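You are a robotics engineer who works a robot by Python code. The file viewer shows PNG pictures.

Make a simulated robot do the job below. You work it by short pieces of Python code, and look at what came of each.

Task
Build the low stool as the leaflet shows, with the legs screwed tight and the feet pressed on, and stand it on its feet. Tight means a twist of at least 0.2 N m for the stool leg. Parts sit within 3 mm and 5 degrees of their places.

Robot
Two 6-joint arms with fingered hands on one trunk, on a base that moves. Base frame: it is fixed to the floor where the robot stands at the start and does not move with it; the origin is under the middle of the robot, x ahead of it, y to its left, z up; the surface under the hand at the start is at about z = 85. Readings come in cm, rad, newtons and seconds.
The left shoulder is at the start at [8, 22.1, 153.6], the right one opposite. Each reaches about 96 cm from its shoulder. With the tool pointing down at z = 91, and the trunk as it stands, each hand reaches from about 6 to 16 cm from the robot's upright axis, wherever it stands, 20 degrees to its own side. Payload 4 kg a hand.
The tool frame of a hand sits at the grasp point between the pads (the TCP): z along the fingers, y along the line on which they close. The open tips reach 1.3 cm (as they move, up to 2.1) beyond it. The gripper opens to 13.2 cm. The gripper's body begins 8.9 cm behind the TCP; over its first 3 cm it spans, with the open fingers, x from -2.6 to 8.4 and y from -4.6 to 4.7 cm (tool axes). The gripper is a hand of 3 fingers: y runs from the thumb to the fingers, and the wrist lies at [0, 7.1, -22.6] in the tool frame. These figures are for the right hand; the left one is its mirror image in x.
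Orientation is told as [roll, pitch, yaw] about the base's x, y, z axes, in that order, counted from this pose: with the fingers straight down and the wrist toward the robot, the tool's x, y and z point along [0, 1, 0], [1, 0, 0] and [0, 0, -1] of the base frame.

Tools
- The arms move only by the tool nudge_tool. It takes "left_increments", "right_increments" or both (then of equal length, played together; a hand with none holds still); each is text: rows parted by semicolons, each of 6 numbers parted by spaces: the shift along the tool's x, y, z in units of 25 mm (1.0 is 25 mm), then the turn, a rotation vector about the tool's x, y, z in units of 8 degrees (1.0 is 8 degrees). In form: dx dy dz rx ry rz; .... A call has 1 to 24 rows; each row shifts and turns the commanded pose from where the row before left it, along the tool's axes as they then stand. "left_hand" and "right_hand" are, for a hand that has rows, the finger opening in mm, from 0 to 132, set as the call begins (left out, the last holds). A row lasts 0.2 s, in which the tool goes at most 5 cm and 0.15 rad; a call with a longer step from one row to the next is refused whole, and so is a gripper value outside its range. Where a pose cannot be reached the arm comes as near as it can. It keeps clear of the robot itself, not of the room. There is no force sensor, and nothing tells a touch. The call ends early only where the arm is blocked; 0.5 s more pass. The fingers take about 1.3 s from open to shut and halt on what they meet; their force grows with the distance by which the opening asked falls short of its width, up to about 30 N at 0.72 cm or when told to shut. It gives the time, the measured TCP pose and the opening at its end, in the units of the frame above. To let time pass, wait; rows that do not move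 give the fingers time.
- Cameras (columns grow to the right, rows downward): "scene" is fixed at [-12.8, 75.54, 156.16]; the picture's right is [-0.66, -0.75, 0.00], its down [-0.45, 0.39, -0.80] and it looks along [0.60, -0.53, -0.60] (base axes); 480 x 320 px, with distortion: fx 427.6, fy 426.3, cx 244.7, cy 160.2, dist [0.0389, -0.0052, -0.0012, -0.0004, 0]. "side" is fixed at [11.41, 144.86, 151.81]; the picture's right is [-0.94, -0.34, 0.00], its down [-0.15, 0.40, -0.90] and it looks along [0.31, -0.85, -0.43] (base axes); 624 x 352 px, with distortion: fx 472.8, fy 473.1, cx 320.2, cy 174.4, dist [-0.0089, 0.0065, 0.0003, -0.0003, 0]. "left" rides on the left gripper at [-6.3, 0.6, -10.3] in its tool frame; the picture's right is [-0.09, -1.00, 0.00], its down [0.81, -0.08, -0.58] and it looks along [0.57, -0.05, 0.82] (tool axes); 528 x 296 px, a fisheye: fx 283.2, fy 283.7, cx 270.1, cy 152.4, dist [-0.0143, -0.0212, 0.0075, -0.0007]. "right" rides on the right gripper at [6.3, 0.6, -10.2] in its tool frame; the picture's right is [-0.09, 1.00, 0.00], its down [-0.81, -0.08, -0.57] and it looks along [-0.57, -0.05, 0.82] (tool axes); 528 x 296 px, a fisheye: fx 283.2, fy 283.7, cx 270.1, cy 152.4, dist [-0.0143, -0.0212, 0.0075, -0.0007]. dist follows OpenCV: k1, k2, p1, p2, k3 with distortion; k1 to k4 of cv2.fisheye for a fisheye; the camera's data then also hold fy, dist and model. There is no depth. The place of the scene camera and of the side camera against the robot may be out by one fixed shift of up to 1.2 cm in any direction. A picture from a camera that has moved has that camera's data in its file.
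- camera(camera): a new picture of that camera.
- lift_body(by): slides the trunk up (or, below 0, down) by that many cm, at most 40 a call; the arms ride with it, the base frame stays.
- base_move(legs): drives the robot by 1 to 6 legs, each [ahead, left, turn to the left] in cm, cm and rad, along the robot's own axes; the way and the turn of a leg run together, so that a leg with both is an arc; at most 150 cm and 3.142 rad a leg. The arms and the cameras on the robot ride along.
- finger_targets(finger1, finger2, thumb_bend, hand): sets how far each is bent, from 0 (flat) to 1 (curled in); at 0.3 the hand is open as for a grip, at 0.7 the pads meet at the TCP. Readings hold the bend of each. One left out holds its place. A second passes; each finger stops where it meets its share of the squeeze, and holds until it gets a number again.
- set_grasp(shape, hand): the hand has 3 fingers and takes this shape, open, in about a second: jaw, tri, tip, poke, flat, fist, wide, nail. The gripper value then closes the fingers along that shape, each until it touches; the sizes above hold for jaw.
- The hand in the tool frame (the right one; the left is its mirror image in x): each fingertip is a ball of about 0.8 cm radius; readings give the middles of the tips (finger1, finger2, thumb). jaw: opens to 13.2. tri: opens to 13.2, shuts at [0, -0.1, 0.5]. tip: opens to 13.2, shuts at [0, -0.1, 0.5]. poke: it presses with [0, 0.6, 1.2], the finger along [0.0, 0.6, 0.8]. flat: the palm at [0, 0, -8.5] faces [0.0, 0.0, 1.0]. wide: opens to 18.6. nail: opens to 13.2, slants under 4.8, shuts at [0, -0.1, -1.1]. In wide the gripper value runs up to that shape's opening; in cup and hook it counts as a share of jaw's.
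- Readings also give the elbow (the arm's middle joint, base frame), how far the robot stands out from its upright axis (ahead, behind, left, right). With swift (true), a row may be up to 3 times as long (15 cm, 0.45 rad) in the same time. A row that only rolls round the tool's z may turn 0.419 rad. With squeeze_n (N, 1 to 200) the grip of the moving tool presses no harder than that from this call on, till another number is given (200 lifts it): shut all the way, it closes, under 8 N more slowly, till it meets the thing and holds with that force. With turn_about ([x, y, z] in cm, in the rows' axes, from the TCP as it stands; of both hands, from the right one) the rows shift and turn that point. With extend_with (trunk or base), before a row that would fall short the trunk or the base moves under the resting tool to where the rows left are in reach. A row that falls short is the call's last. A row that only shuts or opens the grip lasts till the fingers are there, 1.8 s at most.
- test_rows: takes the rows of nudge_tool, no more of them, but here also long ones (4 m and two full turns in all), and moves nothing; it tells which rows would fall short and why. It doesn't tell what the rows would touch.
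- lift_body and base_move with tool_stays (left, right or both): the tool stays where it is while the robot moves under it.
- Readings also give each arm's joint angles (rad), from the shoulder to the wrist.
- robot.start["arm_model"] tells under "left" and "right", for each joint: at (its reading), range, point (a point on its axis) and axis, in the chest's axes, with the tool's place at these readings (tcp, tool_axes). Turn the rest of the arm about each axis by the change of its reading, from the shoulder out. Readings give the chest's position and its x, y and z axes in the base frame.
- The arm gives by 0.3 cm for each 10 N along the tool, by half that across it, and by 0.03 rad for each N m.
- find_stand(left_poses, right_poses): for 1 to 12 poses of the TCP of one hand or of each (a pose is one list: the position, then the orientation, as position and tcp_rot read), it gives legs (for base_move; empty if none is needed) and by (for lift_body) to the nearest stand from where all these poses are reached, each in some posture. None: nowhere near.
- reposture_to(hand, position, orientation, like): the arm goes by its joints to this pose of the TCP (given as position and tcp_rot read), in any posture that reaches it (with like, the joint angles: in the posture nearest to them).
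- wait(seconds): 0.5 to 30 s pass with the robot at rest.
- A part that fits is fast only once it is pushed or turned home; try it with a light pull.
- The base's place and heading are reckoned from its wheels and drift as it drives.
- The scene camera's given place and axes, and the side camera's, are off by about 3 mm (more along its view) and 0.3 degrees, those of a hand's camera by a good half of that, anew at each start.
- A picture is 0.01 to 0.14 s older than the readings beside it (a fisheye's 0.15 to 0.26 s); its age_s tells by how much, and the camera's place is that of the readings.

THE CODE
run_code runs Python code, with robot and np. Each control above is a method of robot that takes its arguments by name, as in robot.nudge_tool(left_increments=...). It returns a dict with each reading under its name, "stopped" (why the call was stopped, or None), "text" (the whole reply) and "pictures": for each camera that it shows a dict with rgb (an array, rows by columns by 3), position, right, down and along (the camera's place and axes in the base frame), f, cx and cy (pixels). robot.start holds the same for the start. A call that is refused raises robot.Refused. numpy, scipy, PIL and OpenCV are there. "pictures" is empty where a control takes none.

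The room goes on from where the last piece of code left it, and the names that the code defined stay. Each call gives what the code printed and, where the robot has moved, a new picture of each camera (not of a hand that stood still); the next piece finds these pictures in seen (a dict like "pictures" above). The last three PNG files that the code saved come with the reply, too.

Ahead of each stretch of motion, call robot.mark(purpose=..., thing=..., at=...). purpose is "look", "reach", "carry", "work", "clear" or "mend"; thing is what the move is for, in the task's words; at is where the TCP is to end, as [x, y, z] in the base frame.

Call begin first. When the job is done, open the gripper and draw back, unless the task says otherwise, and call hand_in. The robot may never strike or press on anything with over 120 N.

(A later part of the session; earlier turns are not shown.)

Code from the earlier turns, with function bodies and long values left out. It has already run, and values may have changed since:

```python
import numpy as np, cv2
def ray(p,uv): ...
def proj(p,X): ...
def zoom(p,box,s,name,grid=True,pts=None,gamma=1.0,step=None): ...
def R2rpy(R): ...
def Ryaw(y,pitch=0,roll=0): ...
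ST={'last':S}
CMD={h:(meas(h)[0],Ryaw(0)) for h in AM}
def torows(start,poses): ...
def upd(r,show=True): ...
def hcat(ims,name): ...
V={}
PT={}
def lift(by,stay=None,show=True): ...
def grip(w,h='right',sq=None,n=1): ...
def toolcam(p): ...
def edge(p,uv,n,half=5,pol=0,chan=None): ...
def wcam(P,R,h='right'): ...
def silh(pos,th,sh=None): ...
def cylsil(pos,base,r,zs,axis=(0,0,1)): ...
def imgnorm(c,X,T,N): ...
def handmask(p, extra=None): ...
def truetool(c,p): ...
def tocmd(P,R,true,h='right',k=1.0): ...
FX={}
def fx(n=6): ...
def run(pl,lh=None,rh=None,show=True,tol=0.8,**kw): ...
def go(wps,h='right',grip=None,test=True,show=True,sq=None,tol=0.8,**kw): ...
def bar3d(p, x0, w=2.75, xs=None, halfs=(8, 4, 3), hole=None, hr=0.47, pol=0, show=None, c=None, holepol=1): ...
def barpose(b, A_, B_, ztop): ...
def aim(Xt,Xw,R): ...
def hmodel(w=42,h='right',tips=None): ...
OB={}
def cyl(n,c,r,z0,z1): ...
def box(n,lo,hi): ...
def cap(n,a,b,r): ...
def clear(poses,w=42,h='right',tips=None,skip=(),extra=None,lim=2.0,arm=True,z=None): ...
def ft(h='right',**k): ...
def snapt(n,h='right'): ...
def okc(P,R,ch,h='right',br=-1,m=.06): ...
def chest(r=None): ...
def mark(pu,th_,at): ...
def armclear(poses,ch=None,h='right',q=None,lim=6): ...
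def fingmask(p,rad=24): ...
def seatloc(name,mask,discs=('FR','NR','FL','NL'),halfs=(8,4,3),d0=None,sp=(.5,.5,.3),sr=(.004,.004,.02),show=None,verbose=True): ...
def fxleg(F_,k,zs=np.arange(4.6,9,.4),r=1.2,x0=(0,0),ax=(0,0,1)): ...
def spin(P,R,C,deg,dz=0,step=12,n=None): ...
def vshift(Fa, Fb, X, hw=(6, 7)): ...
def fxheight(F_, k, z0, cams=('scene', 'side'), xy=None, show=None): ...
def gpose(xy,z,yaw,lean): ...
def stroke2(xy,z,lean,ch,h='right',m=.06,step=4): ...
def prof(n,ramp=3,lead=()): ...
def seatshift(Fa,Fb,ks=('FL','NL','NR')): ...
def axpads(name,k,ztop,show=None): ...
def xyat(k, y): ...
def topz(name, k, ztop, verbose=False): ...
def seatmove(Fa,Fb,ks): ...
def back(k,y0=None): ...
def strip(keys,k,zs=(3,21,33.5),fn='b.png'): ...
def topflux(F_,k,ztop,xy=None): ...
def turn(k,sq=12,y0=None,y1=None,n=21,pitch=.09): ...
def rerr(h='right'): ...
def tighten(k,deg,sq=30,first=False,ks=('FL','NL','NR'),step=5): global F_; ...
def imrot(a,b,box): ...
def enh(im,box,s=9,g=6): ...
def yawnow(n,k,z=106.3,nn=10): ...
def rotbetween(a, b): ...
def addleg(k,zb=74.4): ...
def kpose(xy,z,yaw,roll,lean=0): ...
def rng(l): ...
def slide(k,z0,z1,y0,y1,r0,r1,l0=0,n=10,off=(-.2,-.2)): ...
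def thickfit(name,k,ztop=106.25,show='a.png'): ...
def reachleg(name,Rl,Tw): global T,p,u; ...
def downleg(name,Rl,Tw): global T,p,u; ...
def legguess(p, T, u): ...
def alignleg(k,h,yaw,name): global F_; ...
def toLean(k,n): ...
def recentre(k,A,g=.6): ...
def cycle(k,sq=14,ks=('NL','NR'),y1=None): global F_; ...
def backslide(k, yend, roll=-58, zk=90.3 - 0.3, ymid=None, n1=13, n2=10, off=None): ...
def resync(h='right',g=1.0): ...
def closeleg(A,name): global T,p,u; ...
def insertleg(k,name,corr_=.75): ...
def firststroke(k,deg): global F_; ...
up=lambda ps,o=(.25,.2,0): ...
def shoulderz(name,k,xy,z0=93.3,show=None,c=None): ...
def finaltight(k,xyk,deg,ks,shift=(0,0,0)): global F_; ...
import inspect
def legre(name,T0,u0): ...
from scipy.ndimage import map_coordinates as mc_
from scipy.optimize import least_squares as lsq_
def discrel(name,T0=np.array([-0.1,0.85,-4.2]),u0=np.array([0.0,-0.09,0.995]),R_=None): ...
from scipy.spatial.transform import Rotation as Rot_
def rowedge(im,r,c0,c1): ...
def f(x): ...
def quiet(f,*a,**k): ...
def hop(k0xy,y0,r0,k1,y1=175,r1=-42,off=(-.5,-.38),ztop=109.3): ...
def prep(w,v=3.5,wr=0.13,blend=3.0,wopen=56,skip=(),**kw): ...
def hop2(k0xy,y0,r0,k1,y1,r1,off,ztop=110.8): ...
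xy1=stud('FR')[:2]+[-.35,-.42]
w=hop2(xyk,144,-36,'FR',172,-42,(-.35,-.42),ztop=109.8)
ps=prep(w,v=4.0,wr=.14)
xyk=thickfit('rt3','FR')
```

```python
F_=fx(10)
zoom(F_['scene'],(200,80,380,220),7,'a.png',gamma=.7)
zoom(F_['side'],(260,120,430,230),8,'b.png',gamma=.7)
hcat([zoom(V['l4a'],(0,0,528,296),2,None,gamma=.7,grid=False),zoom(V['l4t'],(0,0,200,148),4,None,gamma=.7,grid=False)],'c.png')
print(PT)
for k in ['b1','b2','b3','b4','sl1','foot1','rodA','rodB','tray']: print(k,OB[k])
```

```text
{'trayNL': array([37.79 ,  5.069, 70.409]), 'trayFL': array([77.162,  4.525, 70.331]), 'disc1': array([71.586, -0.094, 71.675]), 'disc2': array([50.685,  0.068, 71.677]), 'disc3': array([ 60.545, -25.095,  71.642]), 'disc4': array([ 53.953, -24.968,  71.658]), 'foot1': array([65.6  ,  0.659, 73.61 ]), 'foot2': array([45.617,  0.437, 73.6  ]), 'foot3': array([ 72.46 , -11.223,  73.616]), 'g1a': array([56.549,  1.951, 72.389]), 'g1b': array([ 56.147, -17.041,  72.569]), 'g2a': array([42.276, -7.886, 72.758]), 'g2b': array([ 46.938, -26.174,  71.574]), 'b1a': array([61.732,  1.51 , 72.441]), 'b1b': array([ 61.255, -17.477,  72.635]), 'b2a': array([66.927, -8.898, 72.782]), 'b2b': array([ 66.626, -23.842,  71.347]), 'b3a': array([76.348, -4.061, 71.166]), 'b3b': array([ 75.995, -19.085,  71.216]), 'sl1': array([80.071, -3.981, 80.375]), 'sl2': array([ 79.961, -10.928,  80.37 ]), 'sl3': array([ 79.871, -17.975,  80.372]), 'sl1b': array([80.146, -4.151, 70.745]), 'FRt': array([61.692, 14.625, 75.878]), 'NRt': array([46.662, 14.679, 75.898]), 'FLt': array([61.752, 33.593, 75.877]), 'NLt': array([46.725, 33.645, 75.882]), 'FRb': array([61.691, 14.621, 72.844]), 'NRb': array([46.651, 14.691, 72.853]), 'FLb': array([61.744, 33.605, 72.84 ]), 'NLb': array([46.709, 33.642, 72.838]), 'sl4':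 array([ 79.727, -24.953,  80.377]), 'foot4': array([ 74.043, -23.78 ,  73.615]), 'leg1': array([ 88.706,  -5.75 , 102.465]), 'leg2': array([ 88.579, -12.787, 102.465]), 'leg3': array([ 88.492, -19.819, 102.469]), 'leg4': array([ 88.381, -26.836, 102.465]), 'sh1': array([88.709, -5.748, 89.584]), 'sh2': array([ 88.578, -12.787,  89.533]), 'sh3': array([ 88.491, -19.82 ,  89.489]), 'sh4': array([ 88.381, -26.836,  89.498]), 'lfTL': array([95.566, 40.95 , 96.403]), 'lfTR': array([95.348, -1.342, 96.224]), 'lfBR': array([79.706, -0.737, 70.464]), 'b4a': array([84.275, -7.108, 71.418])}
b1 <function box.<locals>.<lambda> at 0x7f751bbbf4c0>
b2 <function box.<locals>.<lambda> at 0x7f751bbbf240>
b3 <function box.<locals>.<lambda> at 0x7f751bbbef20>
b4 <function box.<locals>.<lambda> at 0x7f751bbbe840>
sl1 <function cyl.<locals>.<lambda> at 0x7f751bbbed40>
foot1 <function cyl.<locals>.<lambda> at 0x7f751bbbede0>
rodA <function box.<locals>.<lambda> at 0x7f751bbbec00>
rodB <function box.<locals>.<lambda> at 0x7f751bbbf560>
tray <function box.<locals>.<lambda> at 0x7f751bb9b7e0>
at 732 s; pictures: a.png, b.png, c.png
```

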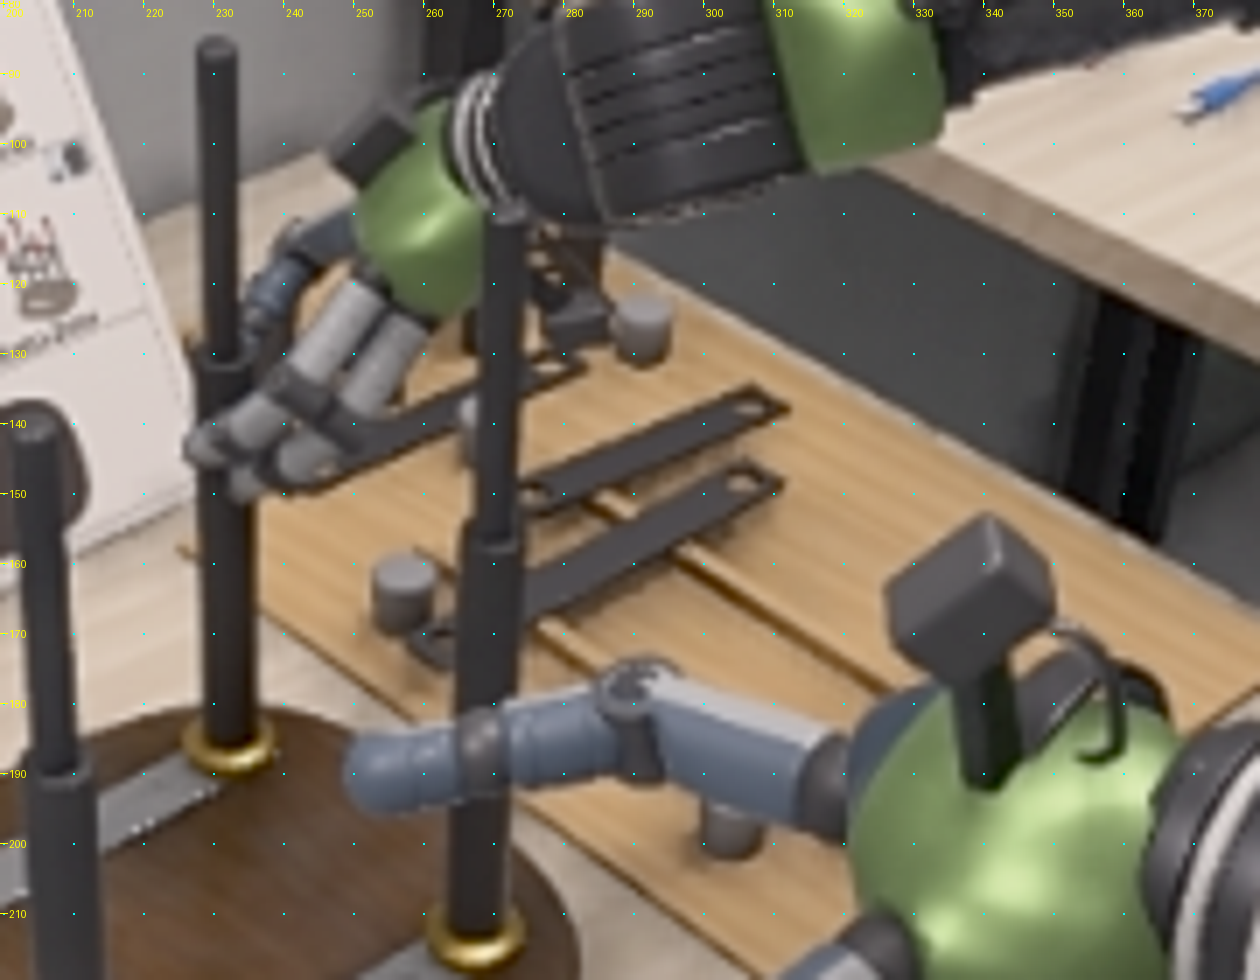

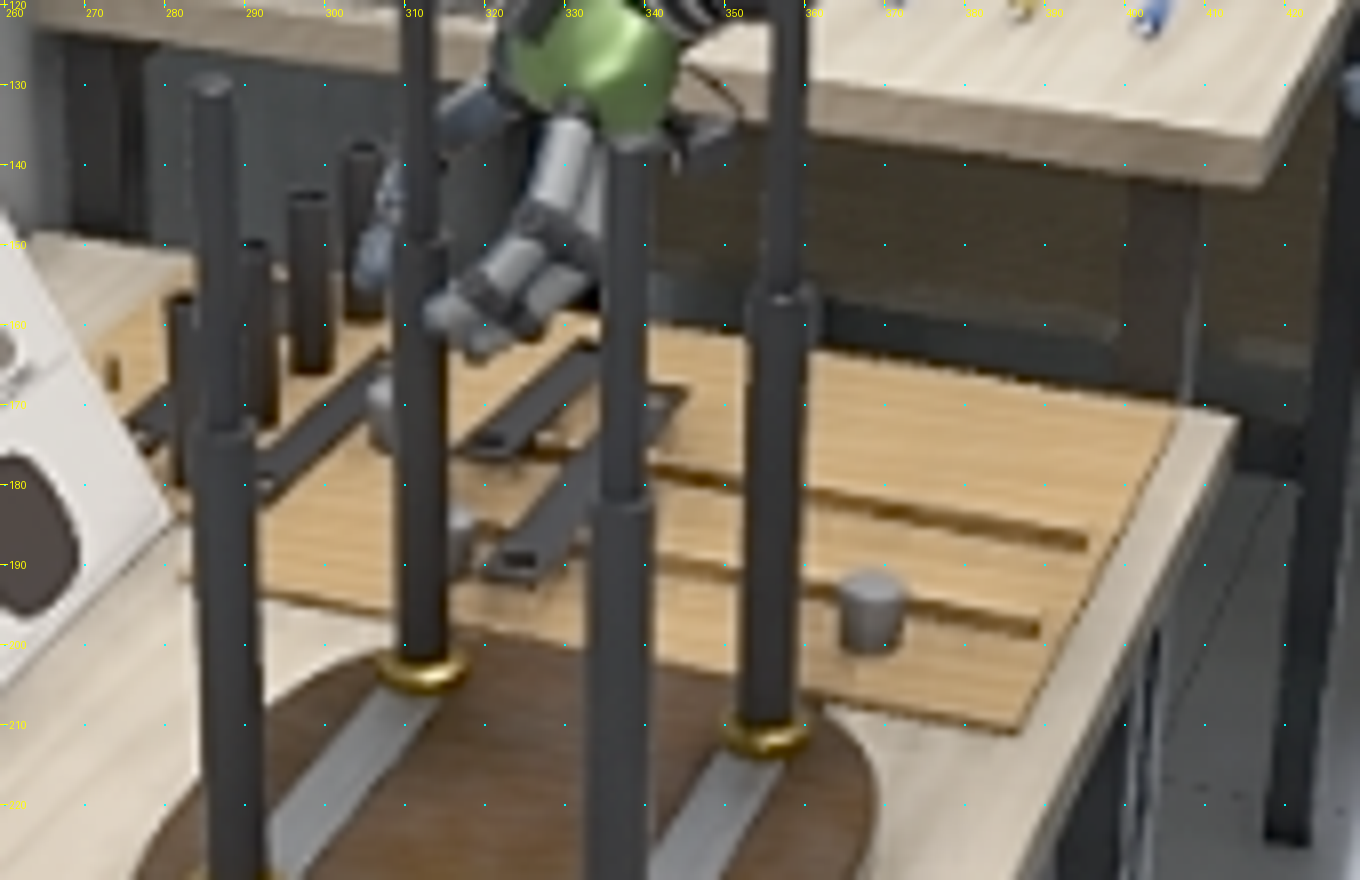

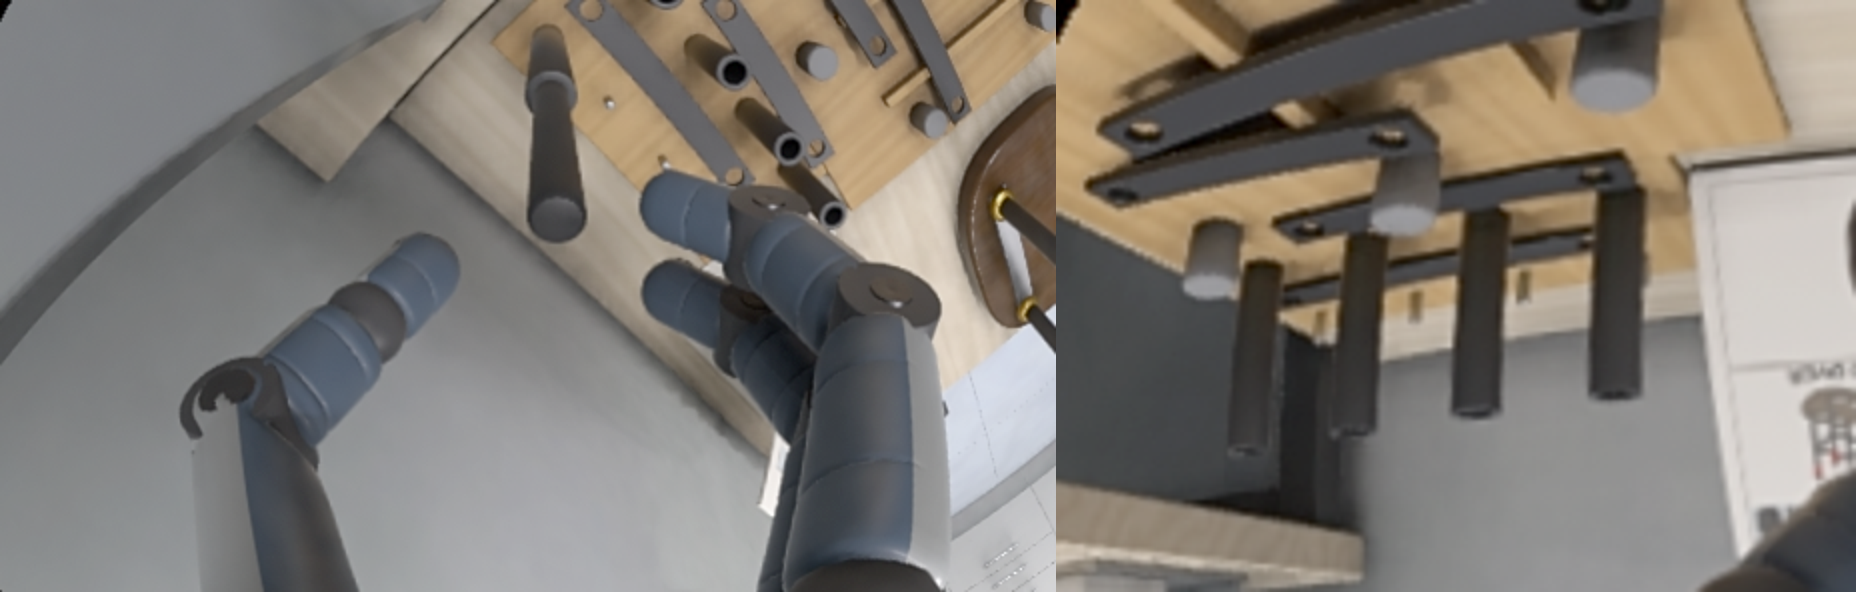

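```python
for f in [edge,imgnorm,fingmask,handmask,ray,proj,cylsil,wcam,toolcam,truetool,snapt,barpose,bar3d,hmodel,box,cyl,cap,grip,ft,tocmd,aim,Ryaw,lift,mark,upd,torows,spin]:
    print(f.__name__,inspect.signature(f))
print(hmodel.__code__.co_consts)
p=V['rt3']; m=fingmask(p); print(type(m),getattr(m,'shape',None),getattr(m,'dtype',None)); print(toolcam(p)); print(p['f32'].shape,p['f32'].dtype,p['f32'].max())
print(FX['scene'].keys(), F_['scene'].shape if hasattr(F_['scene'],'shape') else F_['scene'].keys())
```

```text
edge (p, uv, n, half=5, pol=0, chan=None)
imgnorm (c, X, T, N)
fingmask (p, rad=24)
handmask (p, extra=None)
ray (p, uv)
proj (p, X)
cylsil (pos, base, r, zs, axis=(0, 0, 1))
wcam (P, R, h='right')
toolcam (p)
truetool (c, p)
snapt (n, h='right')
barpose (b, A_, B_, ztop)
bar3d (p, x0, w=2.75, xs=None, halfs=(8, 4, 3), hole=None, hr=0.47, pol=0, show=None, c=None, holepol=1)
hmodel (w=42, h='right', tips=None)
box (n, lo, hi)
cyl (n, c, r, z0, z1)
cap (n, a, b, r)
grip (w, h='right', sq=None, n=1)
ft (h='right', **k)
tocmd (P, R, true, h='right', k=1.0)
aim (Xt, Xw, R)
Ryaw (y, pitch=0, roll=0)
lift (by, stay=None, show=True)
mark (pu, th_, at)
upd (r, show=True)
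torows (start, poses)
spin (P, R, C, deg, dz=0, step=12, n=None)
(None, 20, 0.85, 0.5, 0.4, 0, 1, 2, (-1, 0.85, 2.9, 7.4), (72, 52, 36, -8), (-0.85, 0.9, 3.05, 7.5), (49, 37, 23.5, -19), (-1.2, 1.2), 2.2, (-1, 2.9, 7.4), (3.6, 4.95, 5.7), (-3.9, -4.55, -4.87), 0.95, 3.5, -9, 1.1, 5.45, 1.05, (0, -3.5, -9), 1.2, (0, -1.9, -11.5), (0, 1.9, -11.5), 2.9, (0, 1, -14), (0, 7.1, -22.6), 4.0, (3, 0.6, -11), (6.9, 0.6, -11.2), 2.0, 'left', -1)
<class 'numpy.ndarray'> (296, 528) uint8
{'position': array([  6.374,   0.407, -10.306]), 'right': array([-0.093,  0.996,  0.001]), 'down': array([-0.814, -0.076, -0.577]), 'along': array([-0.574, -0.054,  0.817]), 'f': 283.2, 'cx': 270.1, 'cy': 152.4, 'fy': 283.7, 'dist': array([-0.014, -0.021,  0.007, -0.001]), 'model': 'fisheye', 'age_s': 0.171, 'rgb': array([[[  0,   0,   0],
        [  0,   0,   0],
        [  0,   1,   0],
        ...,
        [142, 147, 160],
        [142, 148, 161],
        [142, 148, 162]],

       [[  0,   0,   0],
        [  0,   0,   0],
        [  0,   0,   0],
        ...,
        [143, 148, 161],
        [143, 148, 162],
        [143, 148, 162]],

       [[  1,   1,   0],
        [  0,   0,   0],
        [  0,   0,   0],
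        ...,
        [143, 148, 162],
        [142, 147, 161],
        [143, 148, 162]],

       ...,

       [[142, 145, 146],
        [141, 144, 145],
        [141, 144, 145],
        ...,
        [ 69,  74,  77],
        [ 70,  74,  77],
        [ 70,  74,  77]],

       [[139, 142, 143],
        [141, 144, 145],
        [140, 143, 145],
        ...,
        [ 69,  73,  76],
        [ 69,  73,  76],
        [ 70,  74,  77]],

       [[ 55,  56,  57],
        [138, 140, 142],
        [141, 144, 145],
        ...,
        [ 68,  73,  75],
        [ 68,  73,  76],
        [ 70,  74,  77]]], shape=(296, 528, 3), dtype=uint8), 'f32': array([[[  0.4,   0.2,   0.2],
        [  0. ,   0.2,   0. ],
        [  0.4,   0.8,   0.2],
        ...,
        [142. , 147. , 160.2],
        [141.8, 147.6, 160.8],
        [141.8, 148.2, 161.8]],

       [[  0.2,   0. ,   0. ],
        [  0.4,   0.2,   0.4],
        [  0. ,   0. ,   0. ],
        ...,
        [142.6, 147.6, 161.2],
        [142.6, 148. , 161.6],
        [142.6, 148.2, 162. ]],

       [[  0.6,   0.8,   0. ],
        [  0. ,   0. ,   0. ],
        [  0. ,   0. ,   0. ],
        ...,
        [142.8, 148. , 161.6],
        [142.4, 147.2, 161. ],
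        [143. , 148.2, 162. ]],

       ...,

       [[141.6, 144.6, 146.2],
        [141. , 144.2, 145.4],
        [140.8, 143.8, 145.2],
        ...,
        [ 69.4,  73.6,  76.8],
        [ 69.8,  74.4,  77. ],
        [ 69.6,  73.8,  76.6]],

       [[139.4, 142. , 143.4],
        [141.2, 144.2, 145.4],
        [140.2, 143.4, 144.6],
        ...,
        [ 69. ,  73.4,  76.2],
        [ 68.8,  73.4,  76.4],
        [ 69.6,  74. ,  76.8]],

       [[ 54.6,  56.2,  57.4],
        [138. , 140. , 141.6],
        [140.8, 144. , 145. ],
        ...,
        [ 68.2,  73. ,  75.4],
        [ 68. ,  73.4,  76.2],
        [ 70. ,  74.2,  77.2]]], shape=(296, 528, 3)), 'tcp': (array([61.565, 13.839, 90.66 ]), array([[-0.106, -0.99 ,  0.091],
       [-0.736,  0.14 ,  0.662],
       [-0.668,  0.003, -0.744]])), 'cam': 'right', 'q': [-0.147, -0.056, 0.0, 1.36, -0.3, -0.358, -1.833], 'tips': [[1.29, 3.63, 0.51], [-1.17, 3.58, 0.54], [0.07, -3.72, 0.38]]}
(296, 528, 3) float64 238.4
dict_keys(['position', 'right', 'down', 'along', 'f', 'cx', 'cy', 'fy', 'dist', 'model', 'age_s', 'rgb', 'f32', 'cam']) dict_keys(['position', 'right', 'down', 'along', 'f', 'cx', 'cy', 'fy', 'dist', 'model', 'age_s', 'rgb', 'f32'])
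at 732 s; pictures: none, as the robot has not moved
```

```python
import cv2
from PIL import Image, ImageDraw
def gray_(p,chan=None):
    im=p['f32'] if 'f32' in p else p['rgb'].astype(float)
    return im.mean(2) if chan is None else im@np.array(chan,float)
def findedges(G,uv,n,half,pol,gmin=3):
    s=np.arange(-half-1.5,half+1.51,.25); t=np.c_[-n[:,1],n[:,0]]
    pr=0
    for o in (-1,0,1):
        q=uv[:,None,:]+n[:,None,:]*s[None,:,None]+o*t[:,None,:]
        pr=pr+mc_(G,[q[...,1],q[...,0]],order=1,mode='nearest')/3
    g=np.zeros_like(pr); g[:,2:-2]=pr[:,4:]-pr[:,:-4]
    gg=np.where(pol[:,None]==0,np.abs(g),g*pol[:,None])
    wgt=np.where(np.abs(s)<=half,1-.35*(s/half)**2,0)
    i=np.argmax(gg*wgt,1); d=np.zeros(len(uv)); st=gg[np.arange(len(uv)),i]
    for k in range(len(uv)):
        lo,hi=max(i[k]-5,0),min(i[k]+6,len(s)); w=np.clip(gg[k,lo:hi]-.35*st[k],0,None)
        d[k]=(w*s[lo:hi]).sum()/max(w.sum(),1e-9)
    return d,st,(st>gmin)&(np.abs(d)<half-.2)
def mfit(views,model,x0,sig,halfs=(8,4,3,2.5),gmin=3,spx=.4,verbose=True,camfn=None,xp=None):
    """views: list of dict(p,c,mask,chan,w); model(x,c,iv)->X,Tn,Out,pol,kind; camfn(x,c,iv)->camera"""
    x=np.array(x0,float); xp=x.copy() if xp is None else np.array(xp,float); sig=np.array(sig,float)
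    Gs=[gray_(v['p'],v.get('chan')) for v in views]; cf=camfn or (lambda x,c,iv:c)
    for half in halfs:
        obs=[]
        for iv,v in enumerate(views):
            c=cf(x,v['c'],iv); X,Tn,Ou,pol,kind=model(x,c,iv)
            uv=proj(c,X); t=proj(c,X+.02*Tn)-uv; t/=np.linalg.norm(t,axis=1)[:,None]+1e-12; n=np.c_[-t[:,1],t[:,0]]
            n*=np.sign(np.sum(n*(proj(c,X+.02*Ou)-uv),1)+1e-12)[:,None]
            Hh,Ww=Gs[iv].shape; ok=(uv[:,0]>2)&(uv[:,0]<Ww-3)&(uv[:,1]>2)&(uv[:,1]<Hh-3)&((X-c['position'])@c['along']>0)&(kind>=0)
            if v.get('mask') is not None:
                ui=np.clip(np.round(uv).astype(int),0,[Ww-1,Hh-1]); ok&=v['mask'][ui[:,1],ui[:,0]]==0
            d,st,g=findedges(Gs[iv],uv,n,half*v.get('hs',1),np.array(pol,float),gmin); ok&=g
            obs.append((ok,uv+d[:,None]*n,n,kind))
        def f(x):
            r=[]
            for iv,v in enumerate(views):
                c=cf(x,v['c'],iv); X=model(x,c,iv)[0]; ok,e,n,_=obs[iv]
                if ok.any(): r.append(np.sum((proj(c,X[ok])-e[ok])*n[ok],1)/(spx*v.get('w',1)))
            r=np.concatenate(r) if r else np.zeros(0)
            r=np.sign(r)*np.sqrt(np.log1p(r*r))
            return np.r_[r,(x-xp)/sig]
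        res=lsq_(f,x,x_scale=np.minimum(sig,.1),diff_step=None,jac='2-point'); x=res.x
    try: sd=np.sqrt(np.diag(np.linalg.inv(res.jac.T@res.jac)))
    except Exception: sd=x*np.nan
    info=[]
    for iv,v in enumerate(views):
        c=cf(x,v['c'],iv); X=model(x,c,iv)[0]; ok,e,n,kind=obs[iv]; uv=proj(c,X); r=np.sum((e-uv)*n,1)
        v['uv']=uv[kind>=0]; v['e']=e[ok]; v['cfit']=c
        info.append({int(k):(int((ok&(kind==k)).sum()),round(float(np.median(r[ok&(kind==k)])),2),round(float(np.median(np.abs(r[ok&(kind==k)]))),2)) for k in np.unique(kind[ok])})
    if verbose: print('x',np.round(x,3),'\n sd',np.round(sd,3),'\n',info)
    return x,sd
def showfit(v,box=None,s=3,fn='a.png',gamma=.6):
    p=v['p']; im=p['f32'] if 'f32' in p else p['rgb']; Hh,Ww=im.shape[:2]
    if box is None:
        e=v['e']; box=(int(max(e[:,0].min()-12,0)),int(max(e[:,1].min()-12,0)),int(min(e[:,0].max()+12,Ww)),int(min(e[:,1].max()+12,Hh)))
    a=(255*(np.clip(im[box[1]:box[3],box[0]:box[2]],0,255)/255.)**gamma).astype(np.uint8)
    I=Image.fromarray(a).resize((a.shape[1]*s,a.shape[0]*s),Image.BICUBIC); D=ImageDraw.Draw(I)
    for q,col in ((v['uv'],(0,255,255)),(v['e'],(255,0,0))):
        for a_,b_ in (q-box[:2]+.5)*s: D.ellipse([a_-1,b_-1,a_+1,b_+1],fill=col)
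    if fn: I.save(fn)
    return I
BAR=dict(w=2.75,t=.45,hr=.86,end=1.45)
def barpts(C,Rb,L,cpos,w=None,t=None,hr=None,end=None,holes=(-1,1),step=.7,hpol=1,epol=1):
    """Rb columns: along, across, up. C: centre of the top face. L: hole spacing"""
    w=w or BAR['w'];t=t or BAR['t'];hr=hr or BAR['hr'];end=end or BAR['end']
    a,b,up=Rb.T; cl=Rb.T@(cpos-C); X=[];Tn=[];Ou=[];pol=[];kd=[]
    xs=np.linspace(-L/2-1.1,L/2+1.1,int(L/step)+1)
    for sg in (-1,1):
        dz=-t if cl[1]*sg>w/2 else 0
        for s in xs: X.append(C+a*s+b*sg*w/2+up*dz);Tn.append(a);Ou.append(b*sg-up*(dz<0)*.3);pol.append(epol);kd.append(0 if sg<0 else 1)
        dz=-t if cl[0]*sg>L/2+end else 0
        for s in np.linspace(-1,1,5): X.append(C+a*sg*(L/2+end)+b*s+up*dz);Tn.append(b);Ou.append(a*sg);pol.append(epol);kd.append(2 if sg<0 else 3)
    for sg in holes:
        h=np.array([sg*L/2,0,0.]); v=cl-h; sh=v[:2]/v[2]*t   # lower rim as seen in the top plane
        for th in np.linspace(0,2*np.pi,20,endpoint=False):
            e=np.array([np.cos(th),np.sin(th)]); ew=a*e[0]+b*e[1]; tw=-a*e[1]+b*e[0]
            low=e@sh<0
            vis_=(np.linalg.norm(e*hr+sh)<hr) if low else (np.linalg.norm(e*hr-sh)<hr)
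            X.append(C+a*sg*L/2+ew*hr-up*t*low);Tn.append(tw);Ou.append(-ew);pol.append(hpol);kd.append(((4 if sg<0 else 6)+int(low)) if vis_ else -1)
    return np.array(X),np.array(Tn),np.array(Ou),np.array(pol),np.array(kd)
def Rbar(az,pitch=0,roll=0): return Rot_.from_euler('ZYX',[az,-pitch,roll],degrees=True).as_matrix()
print(m.mean(),m.max(),m[130,195],m[10,10])
F_=fx(10)
vs=[dict(p=F_[k],c=FX[k],hs=.5) for k in ('scene','side')]
x,sd=mfit(vs,lambda x,c,iv:barpts(x[:3],Rbar(x[3]),19,c['position']),[61.5,-7.98,72.5,88.6],[.5,.5,.15,2],halfs=(4,4,3))
hcat([showfit(vs[0],None,10,None),showfit(vs[1],None,10,None)],'a.png')
```

```text
0.0832117628992629 1 1 0
x [61.621 -7.758 72.295 88.897] 
 sd [0.063 0.1   0.074 0.199] 
 [{0: (21, 0.09, 0.12), 1: (16, 0.24, 0.27), 2: (5, 0.55, 0.55), 3: (5, 0.0, 0.02), 4: (8, 0.33, 0.33), 5: (8, -0.35, 0.38), 6: (8, -0.27, 0.67), 7: (8, 0.26, 0.26)}, {0: (21, 0.09, 0.15), 1: (15, 0.22, 0.31), 2: (5, 0.29, 0.29), 3: (5, 0.24, 0.24), 4: (6, -0.45, 0.45), 5: (7, -0.16, 0.21), 6: (6, -0.64, 0.64), 7: (7, 0.55, 0.55)}]
at 732 s; pictures: a.png
```

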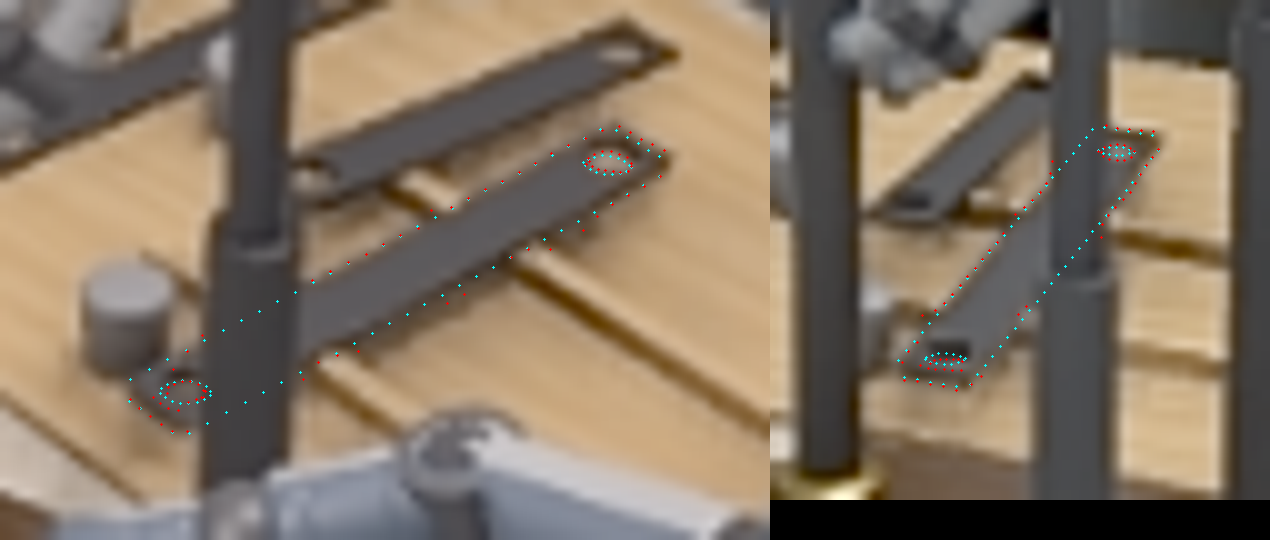

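```python
resync(g=.8)
P0,R0_=CMD['right']
w=[(P0+[-1.3,-3.0,.3],Ryaw(146,0,-40)),(np.array([60.6,2,87]),Ryaw(165,0,-20)),(np.array([61.3,-7.2,80.5]),Ryaw(178.9,0,-2)),(np.array([61.3,-7.2,77.5]),Ryaw(178.9))]
ps=prep(w,v=3.0,wr=.13,wopen=48)
for P,R in ps: print(np.round(P,1),np.round(np.degrees(R2rpy(R))))
```

```text
rows 11
clear: [('LFR', (0.92, 2, (-1.2, 3.2, 0.5)))]
right n 11 min margin 0.71 maxstep 0.25 bad [] qend [ 0.064  0.011  0.     1.034 -0.657 -0.497 -2.175]
 arm: [('TNR', (4.5, 0))]
[60.4 12.6 91. ] [-41.  -0. 144.]
[59.9 10.1 90.7] [-38.   0. 148.]
[60.   7.7 89.6] [-33.   1. 153.]
[60.3  5.3 88.5] [-27.   1. 158.]
[60.5  2.9 87.4] [-22.   0. 163.]
[60.7  0.5 85.9] [-17.   0. 167.]
[60.9 -1.9 84.2] [-12.   1. 171.]
[61.1 -4.3 82.6] [ -8.   0. 174.]
[61.2 -6.5 80.7] [ -3.   0. 178.]
[61.3 -7.2 78.7] [ -1.   0. 179.]
[61.3 -7.2 77.5] [  0.   0. 179.]
at 732 s; pictures: none, as the robot has not moved
```

```python
mark('reach','long bar',[61.3,-7.3,72.65])
run({'right':ps},rh=46,swift=True,tol=1.5)
p=snapt('b1a'); cw=wcam(*p['tcp'],'right')
vs=[dict(p=p,c=cw,mask=fingmask(p))]
x,sd=mfit(vs,lambda x,c,iv:barpts(x[:3],Rbar(x[3]),19,c['position'],w=x[4],hr=x[5],end=x[6],t=x[7]),[61.3,-8.0,72.5,88.8,2.75,.86,1.45,.45],[.5,.5,.2,2,.02,.05,.1,.05],halfs=(12,6,3,2.5))
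showfit(vs[0],(140,0,400,296),4)
```

```text
right [61.34  -7.472 77.41 ] [ -0.229  -0.172 178.856] err [ 0.04  -0.272 -0.09 ] [ 0.233  0.167 -0.045] w 4.68 chestz 157.85 t 734.7
x [61.267 -8.267 72.717 88.987  2.766  0.783  1.479  0.478] 
 sd [0.007 0.117 0.101 0.061 0.017 0.033 0.058 0.046] 
 [{0: (18, 0.04, 0.27), 1: (18, 0.08, 0.22), 3: (5, -0.0, 0.05), 6: (2, 1.58, 1.58), 7: (8, 0.08, 0.15)}]
at 735 s; pictures: scene, right, side, a.png
```

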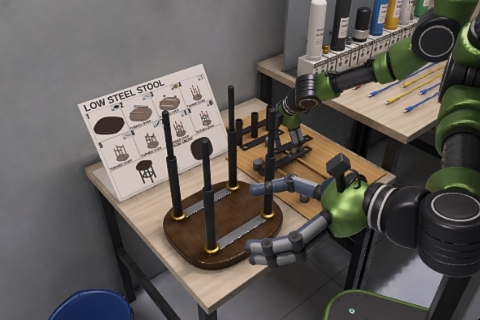

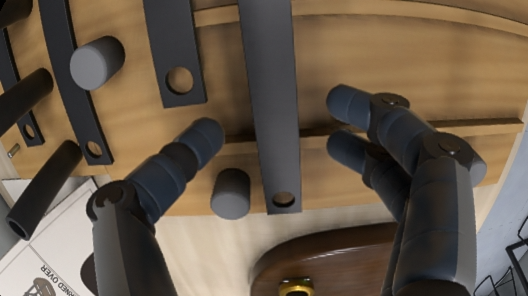

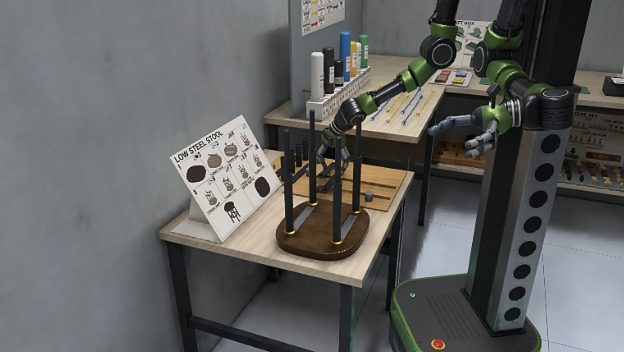

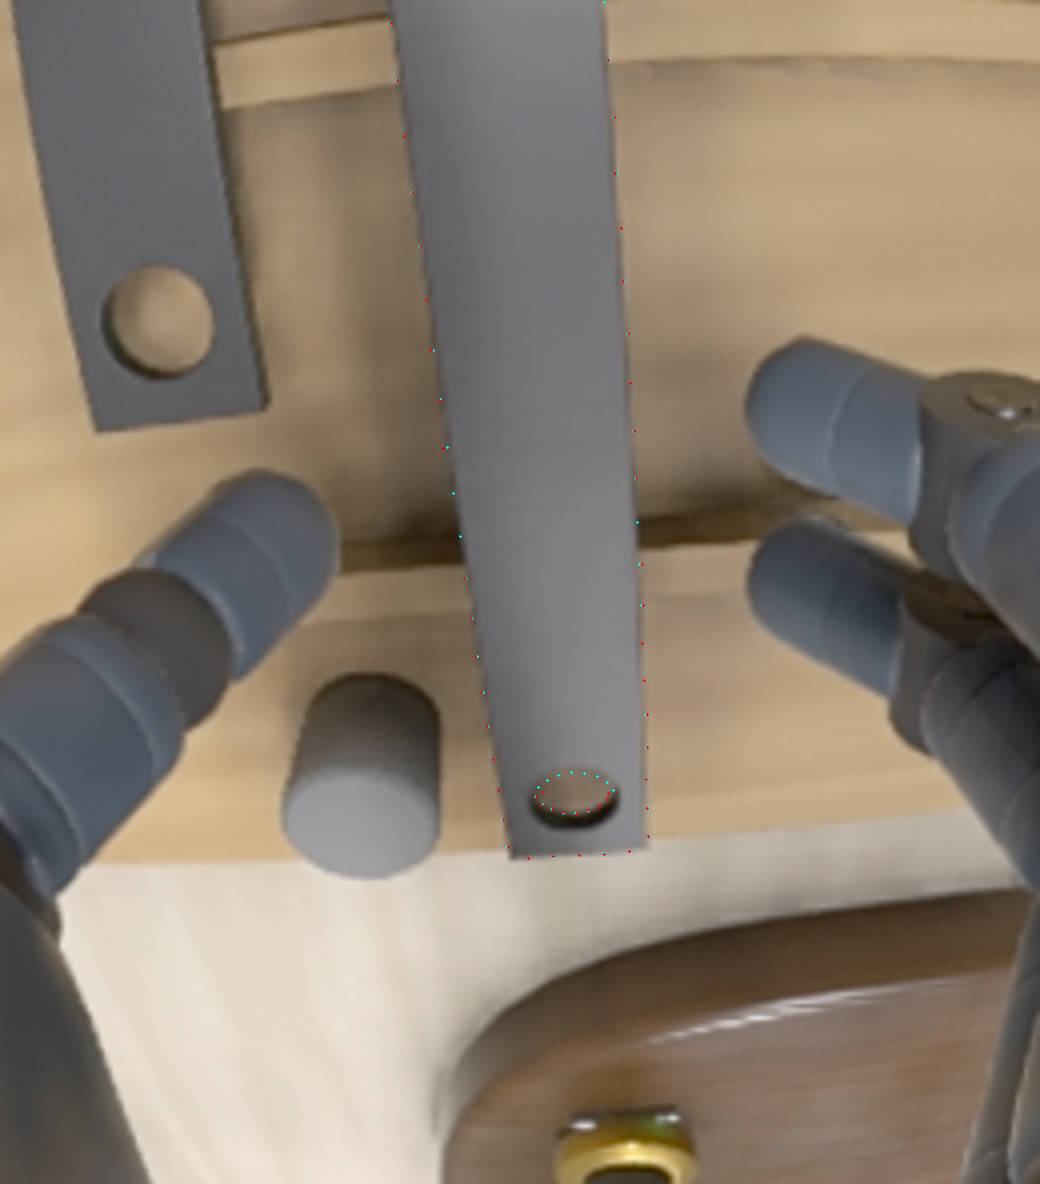

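```python
vs=[dict(p=p,c=cw,mask=fingmask(p))]
x2,sd=mfit(vs,lambda x,c,iv:barpts(x[:3],Rbar(x[3],x[8]),15,c['position'],w=x[4],hr=x[5],end=x[6],t=x[7],step=.4,hpol=0),[66.45,-16.6,72.1,88.8,2.8,.88,1.45,.45,5.5],[.5,.5,.2,2,.01,.05,.1,.05,.5],halfs=(10,5,3,2.5))
showfit(vs[0],(130,0,230,120),8)
```

```text
x [ 66.45  -16.376  72.009  88.874   2.798   0.846   1.576   0.439   5.451] 
 sd [0.044 0.033 0.094 0.232 0.01  0.013 0.017 0.042 0.442] 
 [{0: (14, -0.01, 0.07), 1: (12, 0.0, 0.14), 3: (5, 0.04, 0.14), 6: (8, 0.05, 0.07), 7: (9, -0.01, 0.04)}]
at 735 s; pictures: a.png
```

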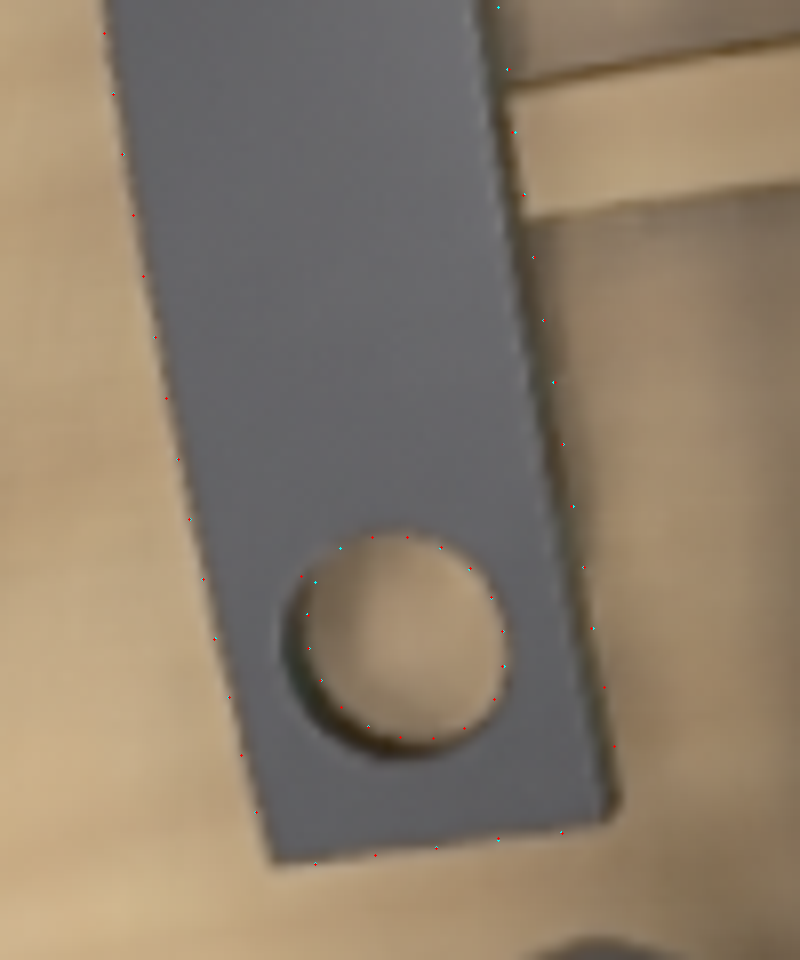

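```python
BAR.update(w=2.78,hr=.85,end=1.55,t=.45)
go([(np.array([61.2,-7.35,72.68]),Ryaw(179.0))],grip=35,v=1.6,v1=.3)
p=snapt('b1b'); cw=wcam(*p['tcp'],'right')
def barin(p,x0,L,sig=None,halfs=(10,5,3,2.5),hpol=1,epol=1,mask=None,xp=None):
    """bar pose in the tool frame: x=[cx,cy,cz(top face),az,pitch,roll]; bar's +along = tool -x, up = tool -z"""
    ct=toolcam(p); v=dict(p=p,c=ct,mask=fingmask(p) if mask is None else mask)
    x,sd=mfit([v],lambda x,c,iv:barpts(x[:3],RB0@Rbar(*x[3:6]),L,c['position'],step=.4,hpol=hpol,epol=epol),x0,sig or [.5,.3,.3,2,2,2],halfs=halfs,xp=xp)
    return x,v
RB0=np.diag([-1.,1,-1])
xb,v=barin(p,[.85,0,.15,0,0,0],19); showfit(v,(140,0,400,296),4)
```

```text
right [61.08  -7.433 72.7  ] [ -0.172  -0.172 178.798] err [-0.12  -0.083  0.02 ] [ 0.175  0.169 -0.202] w 3.51 chestz 157.85 t 736.0
x [ 0.679 -0.265  0.116  0.164 -0.295  0.436] 
 sd [0.059 0.004 0.025 0.038 0.21  0.818] 
 [{0: (29, -0.03, 0.19), 1: (32, -0.03, 0.23), 3: (5, 0.1, 0.1), 6: (7, 0.21, 0.21), 7: (7, 0.7, 0.7)}]
at 736 s; pictures: scene, right, side, a.png
```

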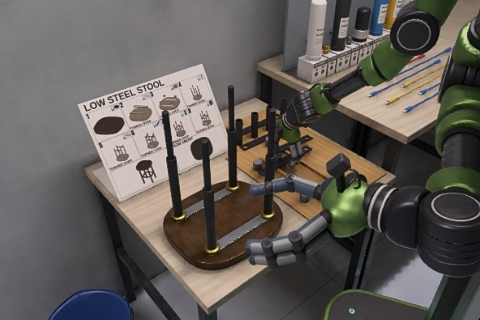

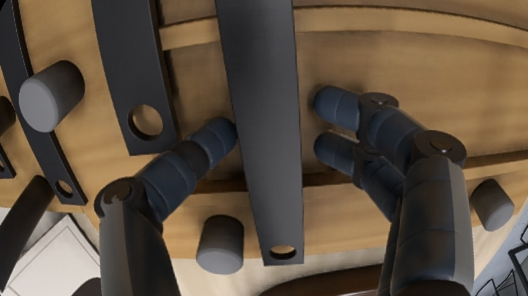

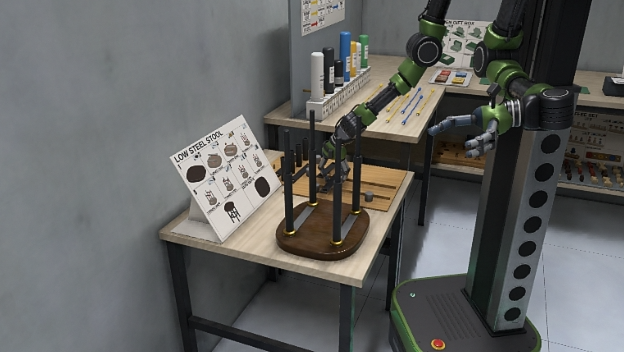

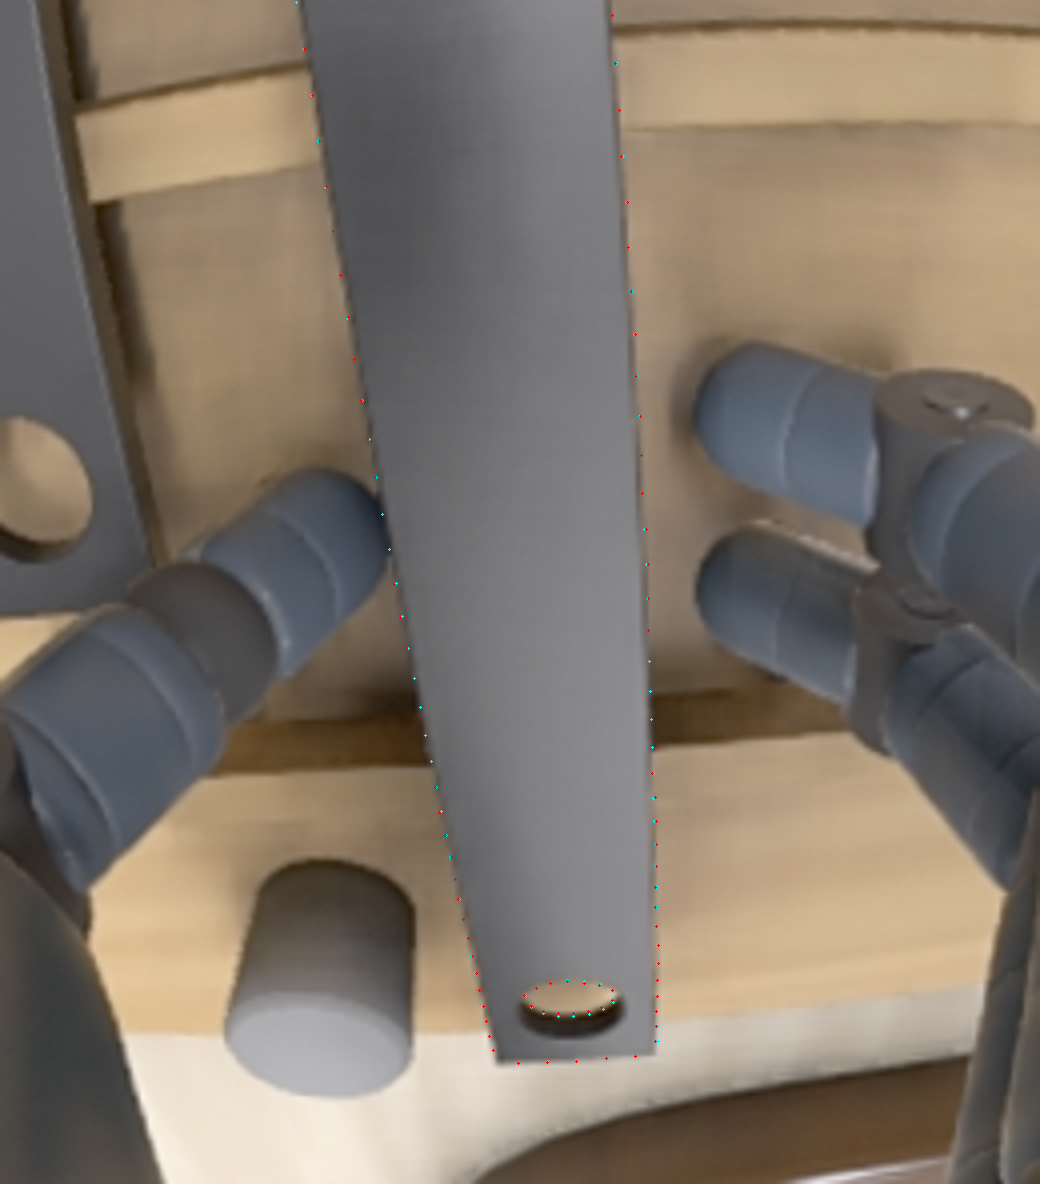

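```python
grip(0,'right',sq=20)
print(ST['last']['right_fingertips'])
p=snapt('b1c'); xb,v=barin(p,xb,19)
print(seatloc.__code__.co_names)
```

```text
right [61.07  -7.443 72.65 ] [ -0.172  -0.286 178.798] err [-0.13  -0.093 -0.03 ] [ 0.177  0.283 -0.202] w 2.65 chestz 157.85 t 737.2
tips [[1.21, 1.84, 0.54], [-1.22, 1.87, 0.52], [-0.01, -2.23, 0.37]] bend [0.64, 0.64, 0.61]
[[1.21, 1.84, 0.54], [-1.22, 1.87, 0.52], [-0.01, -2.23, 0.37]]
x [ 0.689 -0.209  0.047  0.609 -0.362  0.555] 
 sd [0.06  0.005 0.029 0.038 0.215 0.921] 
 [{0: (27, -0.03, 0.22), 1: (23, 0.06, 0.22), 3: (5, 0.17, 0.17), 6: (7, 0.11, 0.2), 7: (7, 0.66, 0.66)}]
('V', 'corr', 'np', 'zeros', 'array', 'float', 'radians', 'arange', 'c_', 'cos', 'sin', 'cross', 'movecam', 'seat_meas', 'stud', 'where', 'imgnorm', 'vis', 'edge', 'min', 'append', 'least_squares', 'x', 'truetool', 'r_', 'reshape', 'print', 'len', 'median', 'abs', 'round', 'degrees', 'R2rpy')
at 737 s; pictures: scene, right, side
```

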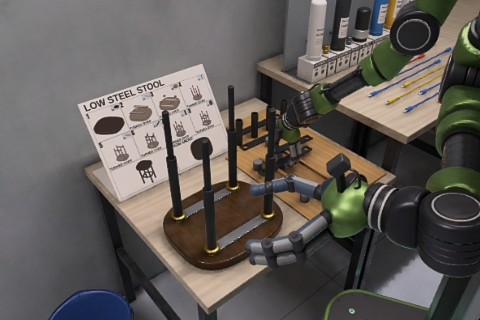

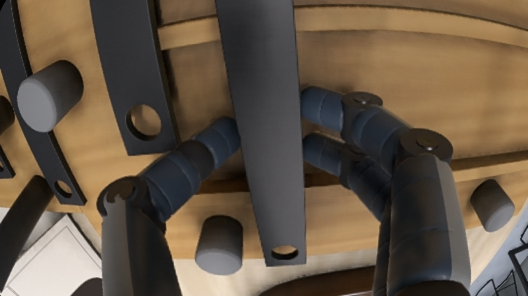

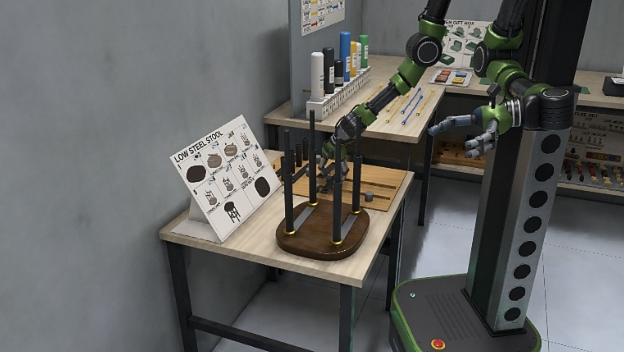

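```python
OB.pop('b1',None)
P0,R0_=CMD['right']; R1=Ryaw(178.9,0,0)
w=[(P0+[0,0,4],R0_),(np.array([61.1,-6,100]),R1),(np.array([61.1,-3,110]),R1),(np.array([61.1,20,110]),R1),(np.array([61.1,24.55,108.8]),R1),(np.array([61.1,24.55,107.9]),R1)]
ps=prep(w,v=4.0,wopen=27,blend=5,v0=.5,v1=.4)
for P,R in ps: print(np.round(P,1),end=' ')
```

```text
rows 20
clear: [('b2', (0.2, 0, (0.0, -2.7, -0.6))), ('tray', (1.02, 0, (-1.2, 2.2, 0.5))), ('table', (1.5, 0, (-1.2, 2.2, 0.5))), ('rodB', (1.55, 0, (-1.2, 2.2, 0.5)))]
right n 20 min margin 0.40 maxstep 0.19 bad [] qend [-0.498  0.446  0.     1.372 -0.589 -1.44  -2.146]
 arm: []
[61.2 -7.4 73.7] [61.2 -7.3 75.5] [61.2 -7.2 78.4] [61.2 -7.  82.1] [61.2 -6.8 85.9] [61.1 -6.6 89.8] [61.1 -6.4 93.6] [61.1 -6.1 97.5] [ 61.1  -5.5 101.3] [ 61.1  -4.5 105. ] [ 61.1  -2.6 108.4] [ 61.1   0.8 109.9] [ 61.1   4.7 110. ] [ 61.1   8.6 110. ] [ 61.1  12.4 110. ] [ 61.1  16.3 110. ] [ 61.1  19.9 109.8] [ 61.1  22.6 109.3] [ 61.1  24.3 108.7] [ 61.1  24.6 107.9]
at 737 s; pictures: none, as the robot has not moved
```

```python
mark('carry','long bar',[61.1,24.55,94.0])
run({'right':ps},swift=True,tol=1.5)
p=snapt('b1d'); F_=fx(8)
xb,v=barin(p,xb,19,epol=0,hpol=0); showfit(v,(60,0,480,296),3)
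r=silh(p['position'],np.radians([0,90.])); print(r)
```

```text
right [ 61.437  24.508 108.02 ] [  0.     -0.172 178.798] err [ 0.337 -0.042  0.12 ] [ 0.003  0.172 -0.102] w 2.53 chestz 157.86 t 741.7
x [ 0.692 -0.164  0.27   0.541  3.501 -0.951] 
 sd [0.051 0.005 0.03  0.043 0.232 0.839] 
 [{0: (30, 0.02, 0.11), 1: (25, 0.04, 0.26), 3: (5, 0.02, 0.09), 6: (7, 0.15, 0.15), 7: (7, 0.56, 0.56)}]
(array([[67.619, 24.203, 72.4  ],
       [54.254, 39.616, 72.545]]), array([[ 0.003,  1.   ,  0.   ],
       [-1.   ,  0.003,  0.   ]]), array([[ 0.99 , -0.003,  0.138],
       [ 0.003,  0.91 ,  0.415]]), array([ True,  True]))
at 742 s; pictures: scene, right, side, a.png
```

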